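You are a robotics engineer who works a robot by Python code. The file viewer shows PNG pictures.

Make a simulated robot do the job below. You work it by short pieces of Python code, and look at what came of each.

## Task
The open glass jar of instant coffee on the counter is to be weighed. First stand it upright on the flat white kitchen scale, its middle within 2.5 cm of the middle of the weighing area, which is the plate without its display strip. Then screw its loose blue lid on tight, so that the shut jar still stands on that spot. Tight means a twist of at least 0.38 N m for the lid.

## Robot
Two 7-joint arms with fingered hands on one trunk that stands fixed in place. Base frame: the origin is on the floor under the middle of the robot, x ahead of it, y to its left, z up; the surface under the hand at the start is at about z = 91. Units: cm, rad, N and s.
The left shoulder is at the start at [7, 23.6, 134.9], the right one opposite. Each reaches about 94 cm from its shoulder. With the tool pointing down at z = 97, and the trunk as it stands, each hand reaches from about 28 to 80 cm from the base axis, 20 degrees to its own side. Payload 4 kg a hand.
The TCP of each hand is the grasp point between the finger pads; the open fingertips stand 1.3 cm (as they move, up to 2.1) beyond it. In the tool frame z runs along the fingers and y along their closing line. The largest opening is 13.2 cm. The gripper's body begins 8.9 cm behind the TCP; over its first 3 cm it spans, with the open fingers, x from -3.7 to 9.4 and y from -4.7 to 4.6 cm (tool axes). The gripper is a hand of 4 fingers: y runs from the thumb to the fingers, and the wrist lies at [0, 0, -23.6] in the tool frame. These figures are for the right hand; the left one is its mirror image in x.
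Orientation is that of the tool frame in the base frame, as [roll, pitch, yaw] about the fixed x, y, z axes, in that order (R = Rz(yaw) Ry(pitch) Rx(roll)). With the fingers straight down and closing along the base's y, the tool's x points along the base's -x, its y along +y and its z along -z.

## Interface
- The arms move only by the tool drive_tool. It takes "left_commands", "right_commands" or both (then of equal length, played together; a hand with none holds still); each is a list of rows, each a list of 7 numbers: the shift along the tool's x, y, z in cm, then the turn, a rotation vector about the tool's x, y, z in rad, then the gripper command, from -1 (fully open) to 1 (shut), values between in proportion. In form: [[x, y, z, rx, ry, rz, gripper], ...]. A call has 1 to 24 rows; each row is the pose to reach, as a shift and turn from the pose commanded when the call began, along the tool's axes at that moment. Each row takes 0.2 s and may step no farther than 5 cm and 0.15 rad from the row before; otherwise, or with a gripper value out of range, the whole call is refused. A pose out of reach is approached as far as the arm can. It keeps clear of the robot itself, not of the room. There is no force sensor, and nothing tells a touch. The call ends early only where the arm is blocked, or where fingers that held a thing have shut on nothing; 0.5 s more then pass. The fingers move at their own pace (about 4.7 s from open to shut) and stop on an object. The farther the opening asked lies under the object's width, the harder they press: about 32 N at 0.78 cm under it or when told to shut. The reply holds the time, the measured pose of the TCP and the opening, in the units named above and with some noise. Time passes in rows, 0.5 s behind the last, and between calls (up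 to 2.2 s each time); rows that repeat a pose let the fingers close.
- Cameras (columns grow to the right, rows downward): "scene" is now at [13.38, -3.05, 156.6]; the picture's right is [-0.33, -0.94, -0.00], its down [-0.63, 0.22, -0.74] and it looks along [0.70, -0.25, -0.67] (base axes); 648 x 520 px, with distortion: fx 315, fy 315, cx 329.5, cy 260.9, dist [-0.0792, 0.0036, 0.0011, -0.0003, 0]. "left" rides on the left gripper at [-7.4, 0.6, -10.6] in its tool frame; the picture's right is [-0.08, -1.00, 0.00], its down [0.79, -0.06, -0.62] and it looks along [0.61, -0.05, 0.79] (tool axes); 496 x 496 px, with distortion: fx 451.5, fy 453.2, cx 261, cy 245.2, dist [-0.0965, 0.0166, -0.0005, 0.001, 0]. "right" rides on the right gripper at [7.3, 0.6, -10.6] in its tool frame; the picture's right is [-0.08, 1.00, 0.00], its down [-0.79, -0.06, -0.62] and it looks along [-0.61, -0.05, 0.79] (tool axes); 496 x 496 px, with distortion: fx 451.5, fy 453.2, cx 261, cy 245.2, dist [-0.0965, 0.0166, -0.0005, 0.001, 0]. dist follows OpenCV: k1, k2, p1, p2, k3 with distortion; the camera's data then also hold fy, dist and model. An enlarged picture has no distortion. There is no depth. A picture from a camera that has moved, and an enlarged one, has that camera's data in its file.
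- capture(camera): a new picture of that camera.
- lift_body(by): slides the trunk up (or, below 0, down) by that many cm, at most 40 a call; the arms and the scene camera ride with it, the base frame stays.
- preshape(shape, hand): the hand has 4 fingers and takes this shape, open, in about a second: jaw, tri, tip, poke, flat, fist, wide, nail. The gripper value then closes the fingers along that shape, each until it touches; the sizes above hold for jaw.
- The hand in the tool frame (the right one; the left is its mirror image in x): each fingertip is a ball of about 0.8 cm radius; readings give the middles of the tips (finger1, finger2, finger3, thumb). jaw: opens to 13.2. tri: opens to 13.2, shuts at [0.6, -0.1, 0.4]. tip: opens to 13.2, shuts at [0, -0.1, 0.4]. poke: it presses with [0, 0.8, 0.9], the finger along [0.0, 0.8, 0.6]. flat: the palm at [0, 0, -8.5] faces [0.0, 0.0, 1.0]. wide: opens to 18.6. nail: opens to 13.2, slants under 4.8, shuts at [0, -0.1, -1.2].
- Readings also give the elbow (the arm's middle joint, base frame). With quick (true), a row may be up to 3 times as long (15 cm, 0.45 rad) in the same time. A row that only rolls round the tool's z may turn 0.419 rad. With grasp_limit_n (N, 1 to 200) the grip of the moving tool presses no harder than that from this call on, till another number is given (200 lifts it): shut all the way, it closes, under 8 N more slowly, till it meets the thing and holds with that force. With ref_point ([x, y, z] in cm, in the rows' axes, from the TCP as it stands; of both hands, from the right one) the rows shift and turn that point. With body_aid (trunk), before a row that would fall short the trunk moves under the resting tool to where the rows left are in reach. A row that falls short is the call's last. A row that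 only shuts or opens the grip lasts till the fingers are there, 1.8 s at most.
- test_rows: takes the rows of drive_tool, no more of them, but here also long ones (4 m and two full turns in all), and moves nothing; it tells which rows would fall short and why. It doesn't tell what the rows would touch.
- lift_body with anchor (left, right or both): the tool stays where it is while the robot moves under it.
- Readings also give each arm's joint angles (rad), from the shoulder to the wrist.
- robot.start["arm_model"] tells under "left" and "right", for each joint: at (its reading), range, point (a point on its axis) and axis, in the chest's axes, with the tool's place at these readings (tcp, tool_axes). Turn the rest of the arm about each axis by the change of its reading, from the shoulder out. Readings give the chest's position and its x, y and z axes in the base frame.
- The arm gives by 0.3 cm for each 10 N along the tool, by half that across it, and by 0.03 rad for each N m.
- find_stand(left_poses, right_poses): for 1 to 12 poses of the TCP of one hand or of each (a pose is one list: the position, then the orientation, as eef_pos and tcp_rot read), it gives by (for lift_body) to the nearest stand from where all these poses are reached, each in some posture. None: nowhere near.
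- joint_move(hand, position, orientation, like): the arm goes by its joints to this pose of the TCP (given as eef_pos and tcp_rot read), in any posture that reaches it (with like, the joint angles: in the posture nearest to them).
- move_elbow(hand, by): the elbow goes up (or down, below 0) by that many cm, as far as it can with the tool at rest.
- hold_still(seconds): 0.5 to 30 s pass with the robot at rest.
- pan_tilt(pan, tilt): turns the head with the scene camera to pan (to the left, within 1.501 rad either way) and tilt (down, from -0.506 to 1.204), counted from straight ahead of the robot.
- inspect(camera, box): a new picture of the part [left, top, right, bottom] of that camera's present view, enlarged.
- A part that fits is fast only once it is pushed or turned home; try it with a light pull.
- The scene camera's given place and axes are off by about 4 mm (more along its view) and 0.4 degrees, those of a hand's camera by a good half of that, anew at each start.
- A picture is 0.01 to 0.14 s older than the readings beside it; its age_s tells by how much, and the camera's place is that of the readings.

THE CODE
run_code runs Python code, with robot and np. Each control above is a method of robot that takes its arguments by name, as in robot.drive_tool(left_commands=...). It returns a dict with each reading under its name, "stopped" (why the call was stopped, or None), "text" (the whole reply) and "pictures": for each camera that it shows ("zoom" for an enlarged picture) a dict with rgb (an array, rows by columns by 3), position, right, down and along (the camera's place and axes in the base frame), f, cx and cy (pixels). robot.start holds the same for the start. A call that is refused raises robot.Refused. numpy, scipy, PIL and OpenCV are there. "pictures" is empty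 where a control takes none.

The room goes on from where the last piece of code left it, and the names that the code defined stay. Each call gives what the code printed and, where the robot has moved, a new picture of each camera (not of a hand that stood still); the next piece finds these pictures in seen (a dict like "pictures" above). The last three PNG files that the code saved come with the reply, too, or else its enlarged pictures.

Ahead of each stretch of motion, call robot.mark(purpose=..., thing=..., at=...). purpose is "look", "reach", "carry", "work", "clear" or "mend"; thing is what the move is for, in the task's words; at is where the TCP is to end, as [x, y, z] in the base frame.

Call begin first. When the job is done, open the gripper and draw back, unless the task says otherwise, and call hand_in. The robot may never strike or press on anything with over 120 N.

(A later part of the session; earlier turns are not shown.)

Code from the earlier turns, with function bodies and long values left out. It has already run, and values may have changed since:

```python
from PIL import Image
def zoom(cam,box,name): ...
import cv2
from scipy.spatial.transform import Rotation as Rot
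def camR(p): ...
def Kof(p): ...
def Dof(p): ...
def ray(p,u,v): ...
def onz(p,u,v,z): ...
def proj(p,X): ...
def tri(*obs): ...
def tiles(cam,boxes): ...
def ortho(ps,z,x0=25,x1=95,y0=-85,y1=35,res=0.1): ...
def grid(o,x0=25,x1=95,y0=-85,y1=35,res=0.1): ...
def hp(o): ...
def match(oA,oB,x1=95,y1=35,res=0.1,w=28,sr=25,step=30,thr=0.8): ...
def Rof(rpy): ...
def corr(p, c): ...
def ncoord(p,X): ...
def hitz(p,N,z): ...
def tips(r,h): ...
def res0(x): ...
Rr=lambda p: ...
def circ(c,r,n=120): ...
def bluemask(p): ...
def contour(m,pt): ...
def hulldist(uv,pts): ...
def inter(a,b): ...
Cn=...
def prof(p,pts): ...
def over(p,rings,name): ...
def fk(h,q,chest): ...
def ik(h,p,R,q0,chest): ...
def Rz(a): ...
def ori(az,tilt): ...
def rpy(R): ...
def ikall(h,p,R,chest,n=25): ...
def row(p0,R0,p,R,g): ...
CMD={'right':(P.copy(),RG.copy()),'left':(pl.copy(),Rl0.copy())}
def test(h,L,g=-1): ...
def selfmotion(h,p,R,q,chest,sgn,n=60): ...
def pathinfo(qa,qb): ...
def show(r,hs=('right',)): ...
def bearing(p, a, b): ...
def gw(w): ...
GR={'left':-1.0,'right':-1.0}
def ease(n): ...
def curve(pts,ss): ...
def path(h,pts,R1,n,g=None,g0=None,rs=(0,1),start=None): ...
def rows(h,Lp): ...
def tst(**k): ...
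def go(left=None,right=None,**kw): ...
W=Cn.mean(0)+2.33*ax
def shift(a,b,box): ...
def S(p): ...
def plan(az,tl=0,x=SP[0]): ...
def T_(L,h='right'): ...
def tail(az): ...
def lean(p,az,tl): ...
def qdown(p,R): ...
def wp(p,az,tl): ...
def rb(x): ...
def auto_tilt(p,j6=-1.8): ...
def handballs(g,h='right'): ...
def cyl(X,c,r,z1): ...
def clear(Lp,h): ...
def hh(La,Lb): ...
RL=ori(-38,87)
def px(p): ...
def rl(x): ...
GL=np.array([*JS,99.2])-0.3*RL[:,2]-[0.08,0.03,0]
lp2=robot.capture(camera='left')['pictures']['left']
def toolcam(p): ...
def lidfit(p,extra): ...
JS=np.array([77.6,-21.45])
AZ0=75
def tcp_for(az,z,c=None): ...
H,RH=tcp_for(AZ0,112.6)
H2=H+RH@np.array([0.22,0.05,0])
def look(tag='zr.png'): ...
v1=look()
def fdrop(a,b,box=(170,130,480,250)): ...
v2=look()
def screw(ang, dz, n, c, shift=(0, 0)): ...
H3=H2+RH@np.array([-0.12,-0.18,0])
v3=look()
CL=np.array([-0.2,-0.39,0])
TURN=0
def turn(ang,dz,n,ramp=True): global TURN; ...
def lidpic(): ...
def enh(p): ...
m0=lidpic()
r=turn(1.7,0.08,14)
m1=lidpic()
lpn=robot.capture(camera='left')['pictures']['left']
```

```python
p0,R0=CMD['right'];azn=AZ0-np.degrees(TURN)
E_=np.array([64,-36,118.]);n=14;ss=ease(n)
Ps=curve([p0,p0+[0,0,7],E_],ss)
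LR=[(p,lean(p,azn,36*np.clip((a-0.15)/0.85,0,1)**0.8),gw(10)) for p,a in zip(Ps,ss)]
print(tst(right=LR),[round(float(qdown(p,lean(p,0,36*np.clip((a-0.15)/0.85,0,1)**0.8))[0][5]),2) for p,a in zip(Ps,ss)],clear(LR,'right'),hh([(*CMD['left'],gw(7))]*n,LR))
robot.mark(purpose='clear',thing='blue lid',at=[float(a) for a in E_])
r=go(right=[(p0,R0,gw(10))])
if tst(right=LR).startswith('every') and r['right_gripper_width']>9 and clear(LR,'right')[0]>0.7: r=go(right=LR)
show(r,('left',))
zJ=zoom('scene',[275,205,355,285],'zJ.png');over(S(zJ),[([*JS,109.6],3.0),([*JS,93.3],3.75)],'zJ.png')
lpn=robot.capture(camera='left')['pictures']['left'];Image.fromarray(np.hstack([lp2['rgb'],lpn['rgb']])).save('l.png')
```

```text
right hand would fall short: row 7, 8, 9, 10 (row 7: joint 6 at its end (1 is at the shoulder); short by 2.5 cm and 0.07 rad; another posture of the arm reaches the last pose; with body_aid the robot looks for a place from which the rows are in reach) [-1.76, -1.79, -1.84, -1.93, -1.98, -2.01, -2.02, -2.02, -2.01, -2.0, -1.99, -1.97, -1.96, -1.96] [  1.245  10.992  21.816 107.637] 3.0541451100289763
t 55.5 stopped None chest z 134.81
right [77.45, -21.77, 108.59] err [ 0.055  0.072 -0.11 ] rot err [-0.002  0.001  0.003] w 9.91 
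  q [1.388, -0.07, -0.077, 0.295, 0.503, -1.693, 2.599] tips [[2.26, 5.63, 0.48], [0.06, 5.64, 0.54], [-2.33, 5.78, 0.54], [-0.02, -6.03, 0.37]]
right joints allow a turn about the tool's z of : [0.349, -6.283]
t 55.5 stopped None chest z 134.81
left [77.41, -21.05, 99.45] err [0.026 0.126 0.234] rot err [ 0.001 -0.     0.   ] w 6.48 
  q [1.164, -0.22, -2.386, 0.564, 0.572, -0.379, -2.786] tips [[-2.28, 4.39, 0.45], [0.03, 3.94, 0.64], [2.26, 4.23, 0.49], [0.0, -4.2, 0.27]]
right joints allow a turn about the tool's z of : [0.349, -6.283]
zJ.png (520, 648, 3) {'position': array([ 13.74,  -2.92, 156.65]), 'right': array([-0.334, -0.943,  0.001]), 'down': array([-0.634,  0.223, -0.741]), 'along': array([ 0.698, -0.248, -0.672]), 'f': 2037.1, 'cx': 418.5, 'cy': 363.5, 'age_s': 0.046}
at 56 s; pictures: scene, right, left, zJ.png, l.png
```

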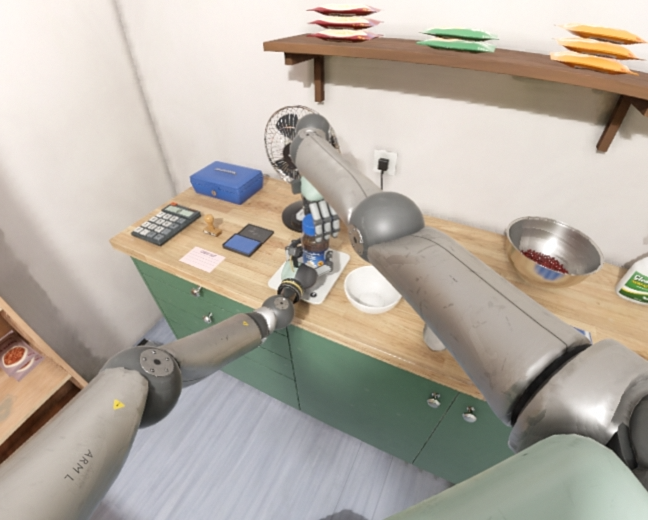

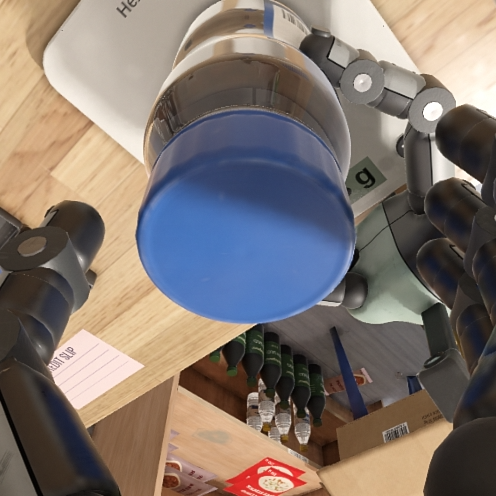

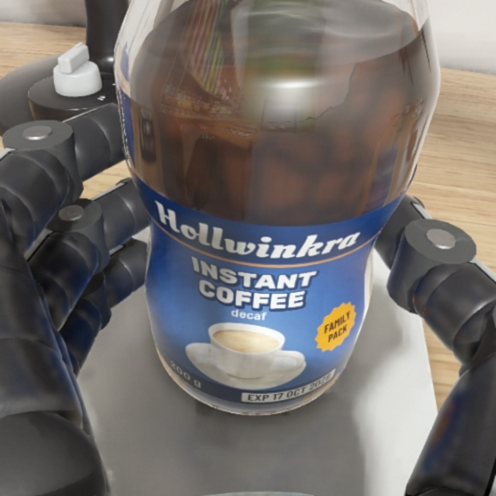

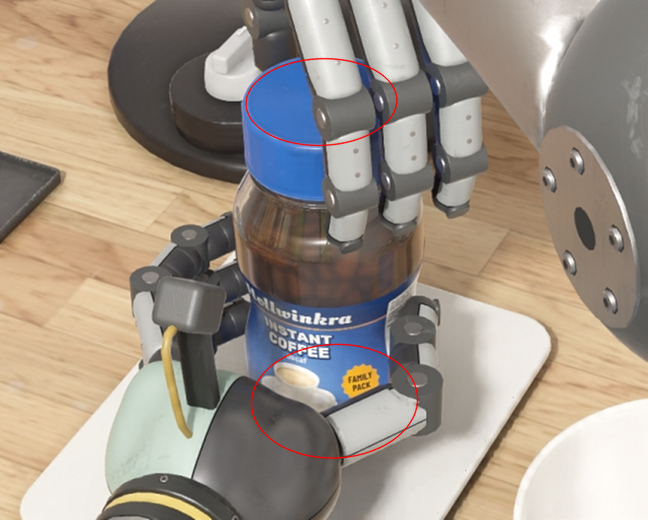

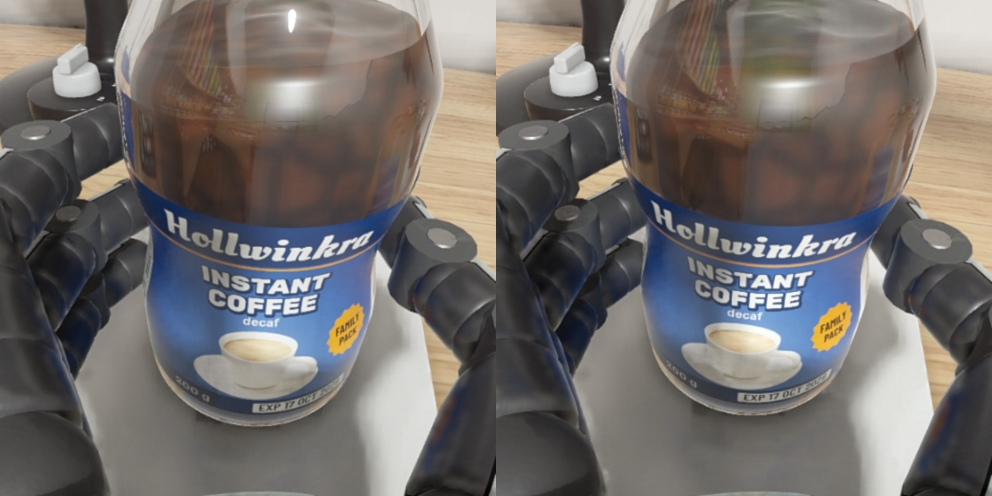

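```python
p0,R0=CMD['right'];E_=np.array([66,-37,117.]);n=14;ss=ease(n)
Ps=curve([p0,p0+[0,0,7],E_],ss);tl=[auto_tilt(p,-1.88) for p in Ps]
tl=np.array(tl);
for i in range(n-2,-1,-1): tl[i]=max(tl[i],tl[i+1]-7.5)
print(tl)
LR=[(p,lean(p,azn,t),gw(10)) for p,t in zip(Ps,tl)]
EL=GL-15*RL[:,2]+[0,0,5]
LL=path('left',[GL-8*RL[:,2]+[0,0,1],EL],ori(-36,82),n,gw(11.5),gw(11.5))
print(tst(left=LL,right=LR),clear(LR,'right'),clear(LL,'left'),hh(LL,LR))
if tst(left=LL,right=LR).startswith('every') and clear(LR,'right')[0]>0.7 and hh(LL,LR)>1.5:
    robot.mark(purpose='clear',thing='jar of instant coffee',at=[float(a) for a in EL])
    r=go(left=[(*CMD['left'],gw(11.5))])
    if r['left_gripper_width']>10: r=go(left=LL,right=LR)
    zJ=zoom('scene',[255,205,375,312],'zJ.png')
```

```text
[ 0.     0.     6.627 14.127 19.905 24.137 27.576 30.305 32.428 34.076
 35.306 36.165 36.679 36.855]
every row is in reach [  1.265  10.982  20.62  107.625] [ 1.469  3.08  27.833 95.023] 3.217984599328409
t 57.5 stopped None chest z 134.81
left [77.4, -21.09, 99.4] err [0.016 0.086 0.184] rot err [-0.004 -0.002  0.001] w 11.55 
  q [1.157, -0.223, -2.386, 0.553, 0.574, -0.377, -2.784] tips [[-2.33, 6.59, 0.53], [0.01, 6.64, 0.43], [2.23, 6.55, 0.59], [-0.07, -6.84, 0.48]]
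left joints allow a turn about the tool's z of : [0.349, -4.014]
t 61.6 stopped None chest z 134.84
left [65.63, -11.83, 105.06] err [0.05  0.123 0.059] rot err [-0.006 -0.002 -0.001] w 11.55 
  q [1.587, 0.105, -2.538, 1.618, 0.791, -0.857, -3.023] tips [[-2.33, 6.59, 0.53], [0.01, 6.64, 0.43], [2.23, 6.55, 0.59], [-0.07, -6.84, 0.48]]
right [65.83, -36.94, 116.97] err [-0.17  0.06 -0.03] rot err [ 0.002 -0.001 -0.002] w 9.91 
  q [0.693, 0.499, -0.312, 1.85, 1.052, -1.993, 2.274] tips [[2.26, 5.63, 0.48], [0.06, 5.64, 0.54], [-2.33, 5.78, 0.54], [-0.02, -6.03, 0.37]]
left joints allow a turn about the tool's z of : [0.0, -6.283]
right joints allow a turn about the tool's z of : [0.698, -6.283]
zJ.png (520, 648, 3) {'position': array([ 13.62,  -2.96, 156.55]), 'right': array([-0.334, -0.943,  0.001]), 'down': array([-0.633,  0.224, -0.741]), 'along': array([ 0.699, -0.248, -0.671]), 'f': 1519.7, 'cx': 394.6, 'cy': 271.7, 'age_s': 0.044}
at 62 s; pictures: scene, right, left, zJ.png
```

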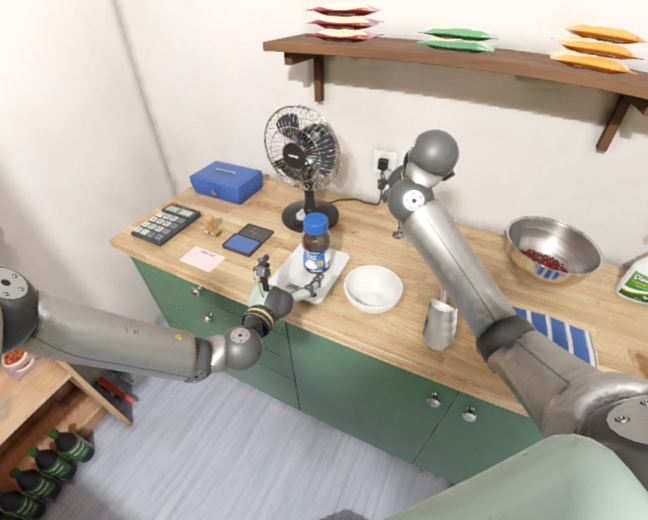

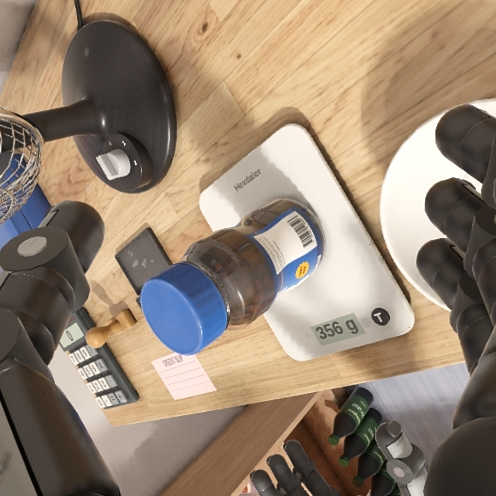

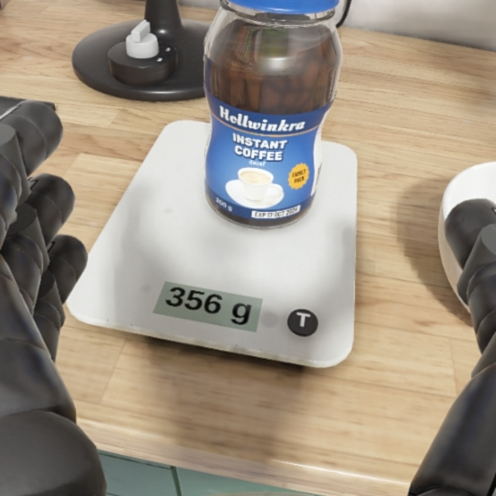

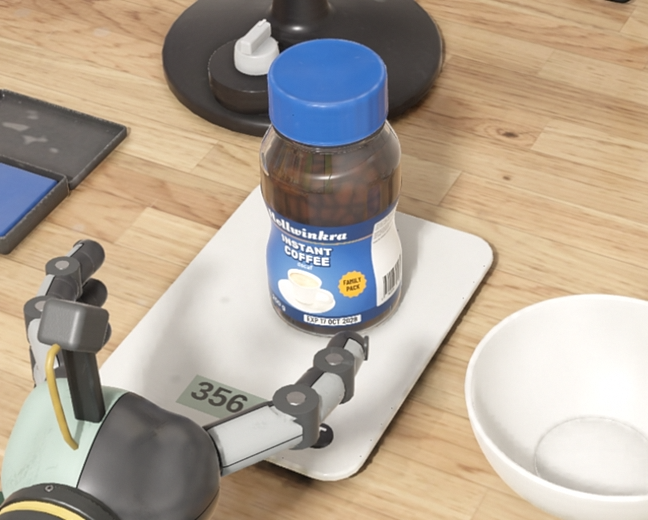

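```python
rp=seen['right'];lp=seen['left']
X,e=tri((S(zJ),327,73),(Rr(rp),169,316));print('lid top',X,e,'from middle',np.linalg.norm(X[:2]-W))
o,m,ha=bearing(lp,(205,190),(320,182));B_=o+m*3.95/np.sin(ha);print('base by left cam',B_,np.linalg.norm(B_-W))
print('T button',onz(lp,303,321,93.1),onz(Rr(rp),381,317,93.1))
a=zoom('right',[125,190,335,370],'a.png');b=zoom('scene',[292,205,342,250],'b.png')
over(S(zJ),[([*X[:2],93.3],3.75),([*W,93],0.15)]+[([*c,93],0.2) for c in Cn],'c.png')
```

```text
lid top [ 78.138 -21.868 109.405] [0.08519870256695392, 0.08519870256697423] from middle 1.1754434127587934
base by left cam [ 77.58  -21.751] 1.6356600389704883
T button [ 67.583 -17.579  93.1  ] [ 67.634 -17.286  93.1  ]
a.png (496, 496, 3) {'position': array([ 59.76, -42.72, 126.63]), 'right': array([-0.811, -0.082, -0.579]), 'down': array([-0.352,  0.859,  0.372]), 'along': array([ 0.467,  0.506, -0.726]), 'f': 1050.7, 'cx': 322.0, 'cy': 165.3, 'age_s': 0.027}
b.png (520, 648, 3) {'position': array([ 13.62,  -2.96, 156.55]), 'right': array([-0.334, -0.943,  0.001]), 'down': array([-0.633,  0.224, -0.741]), 'along': array([ 0.699, -0.248, -0.671]), 'f': 3619.5, 'cx': 468.3, 'cy': 644.9, 'age_s': 0.044}
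at 62 s; pictures: a.png, b.png, c.png
```

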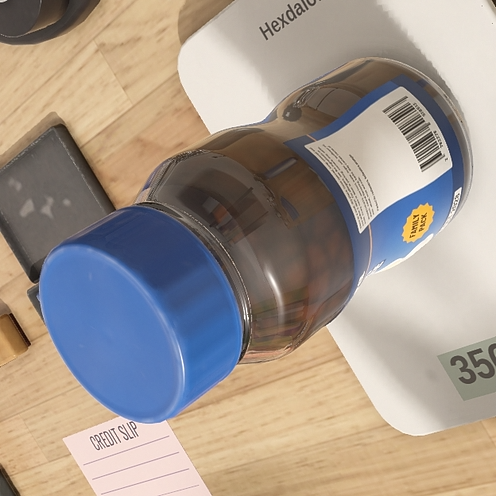

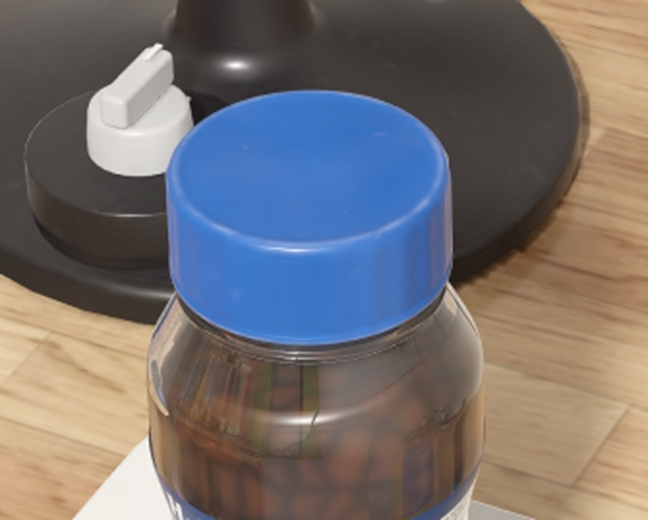

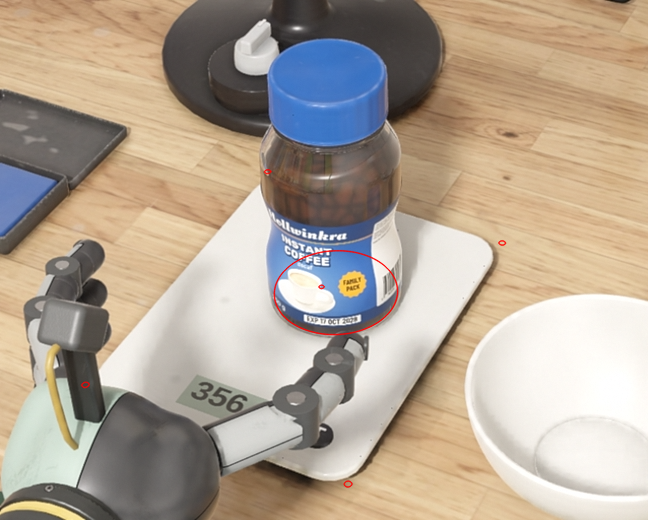

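Request:
hand_in()

```text
Handed in.
```

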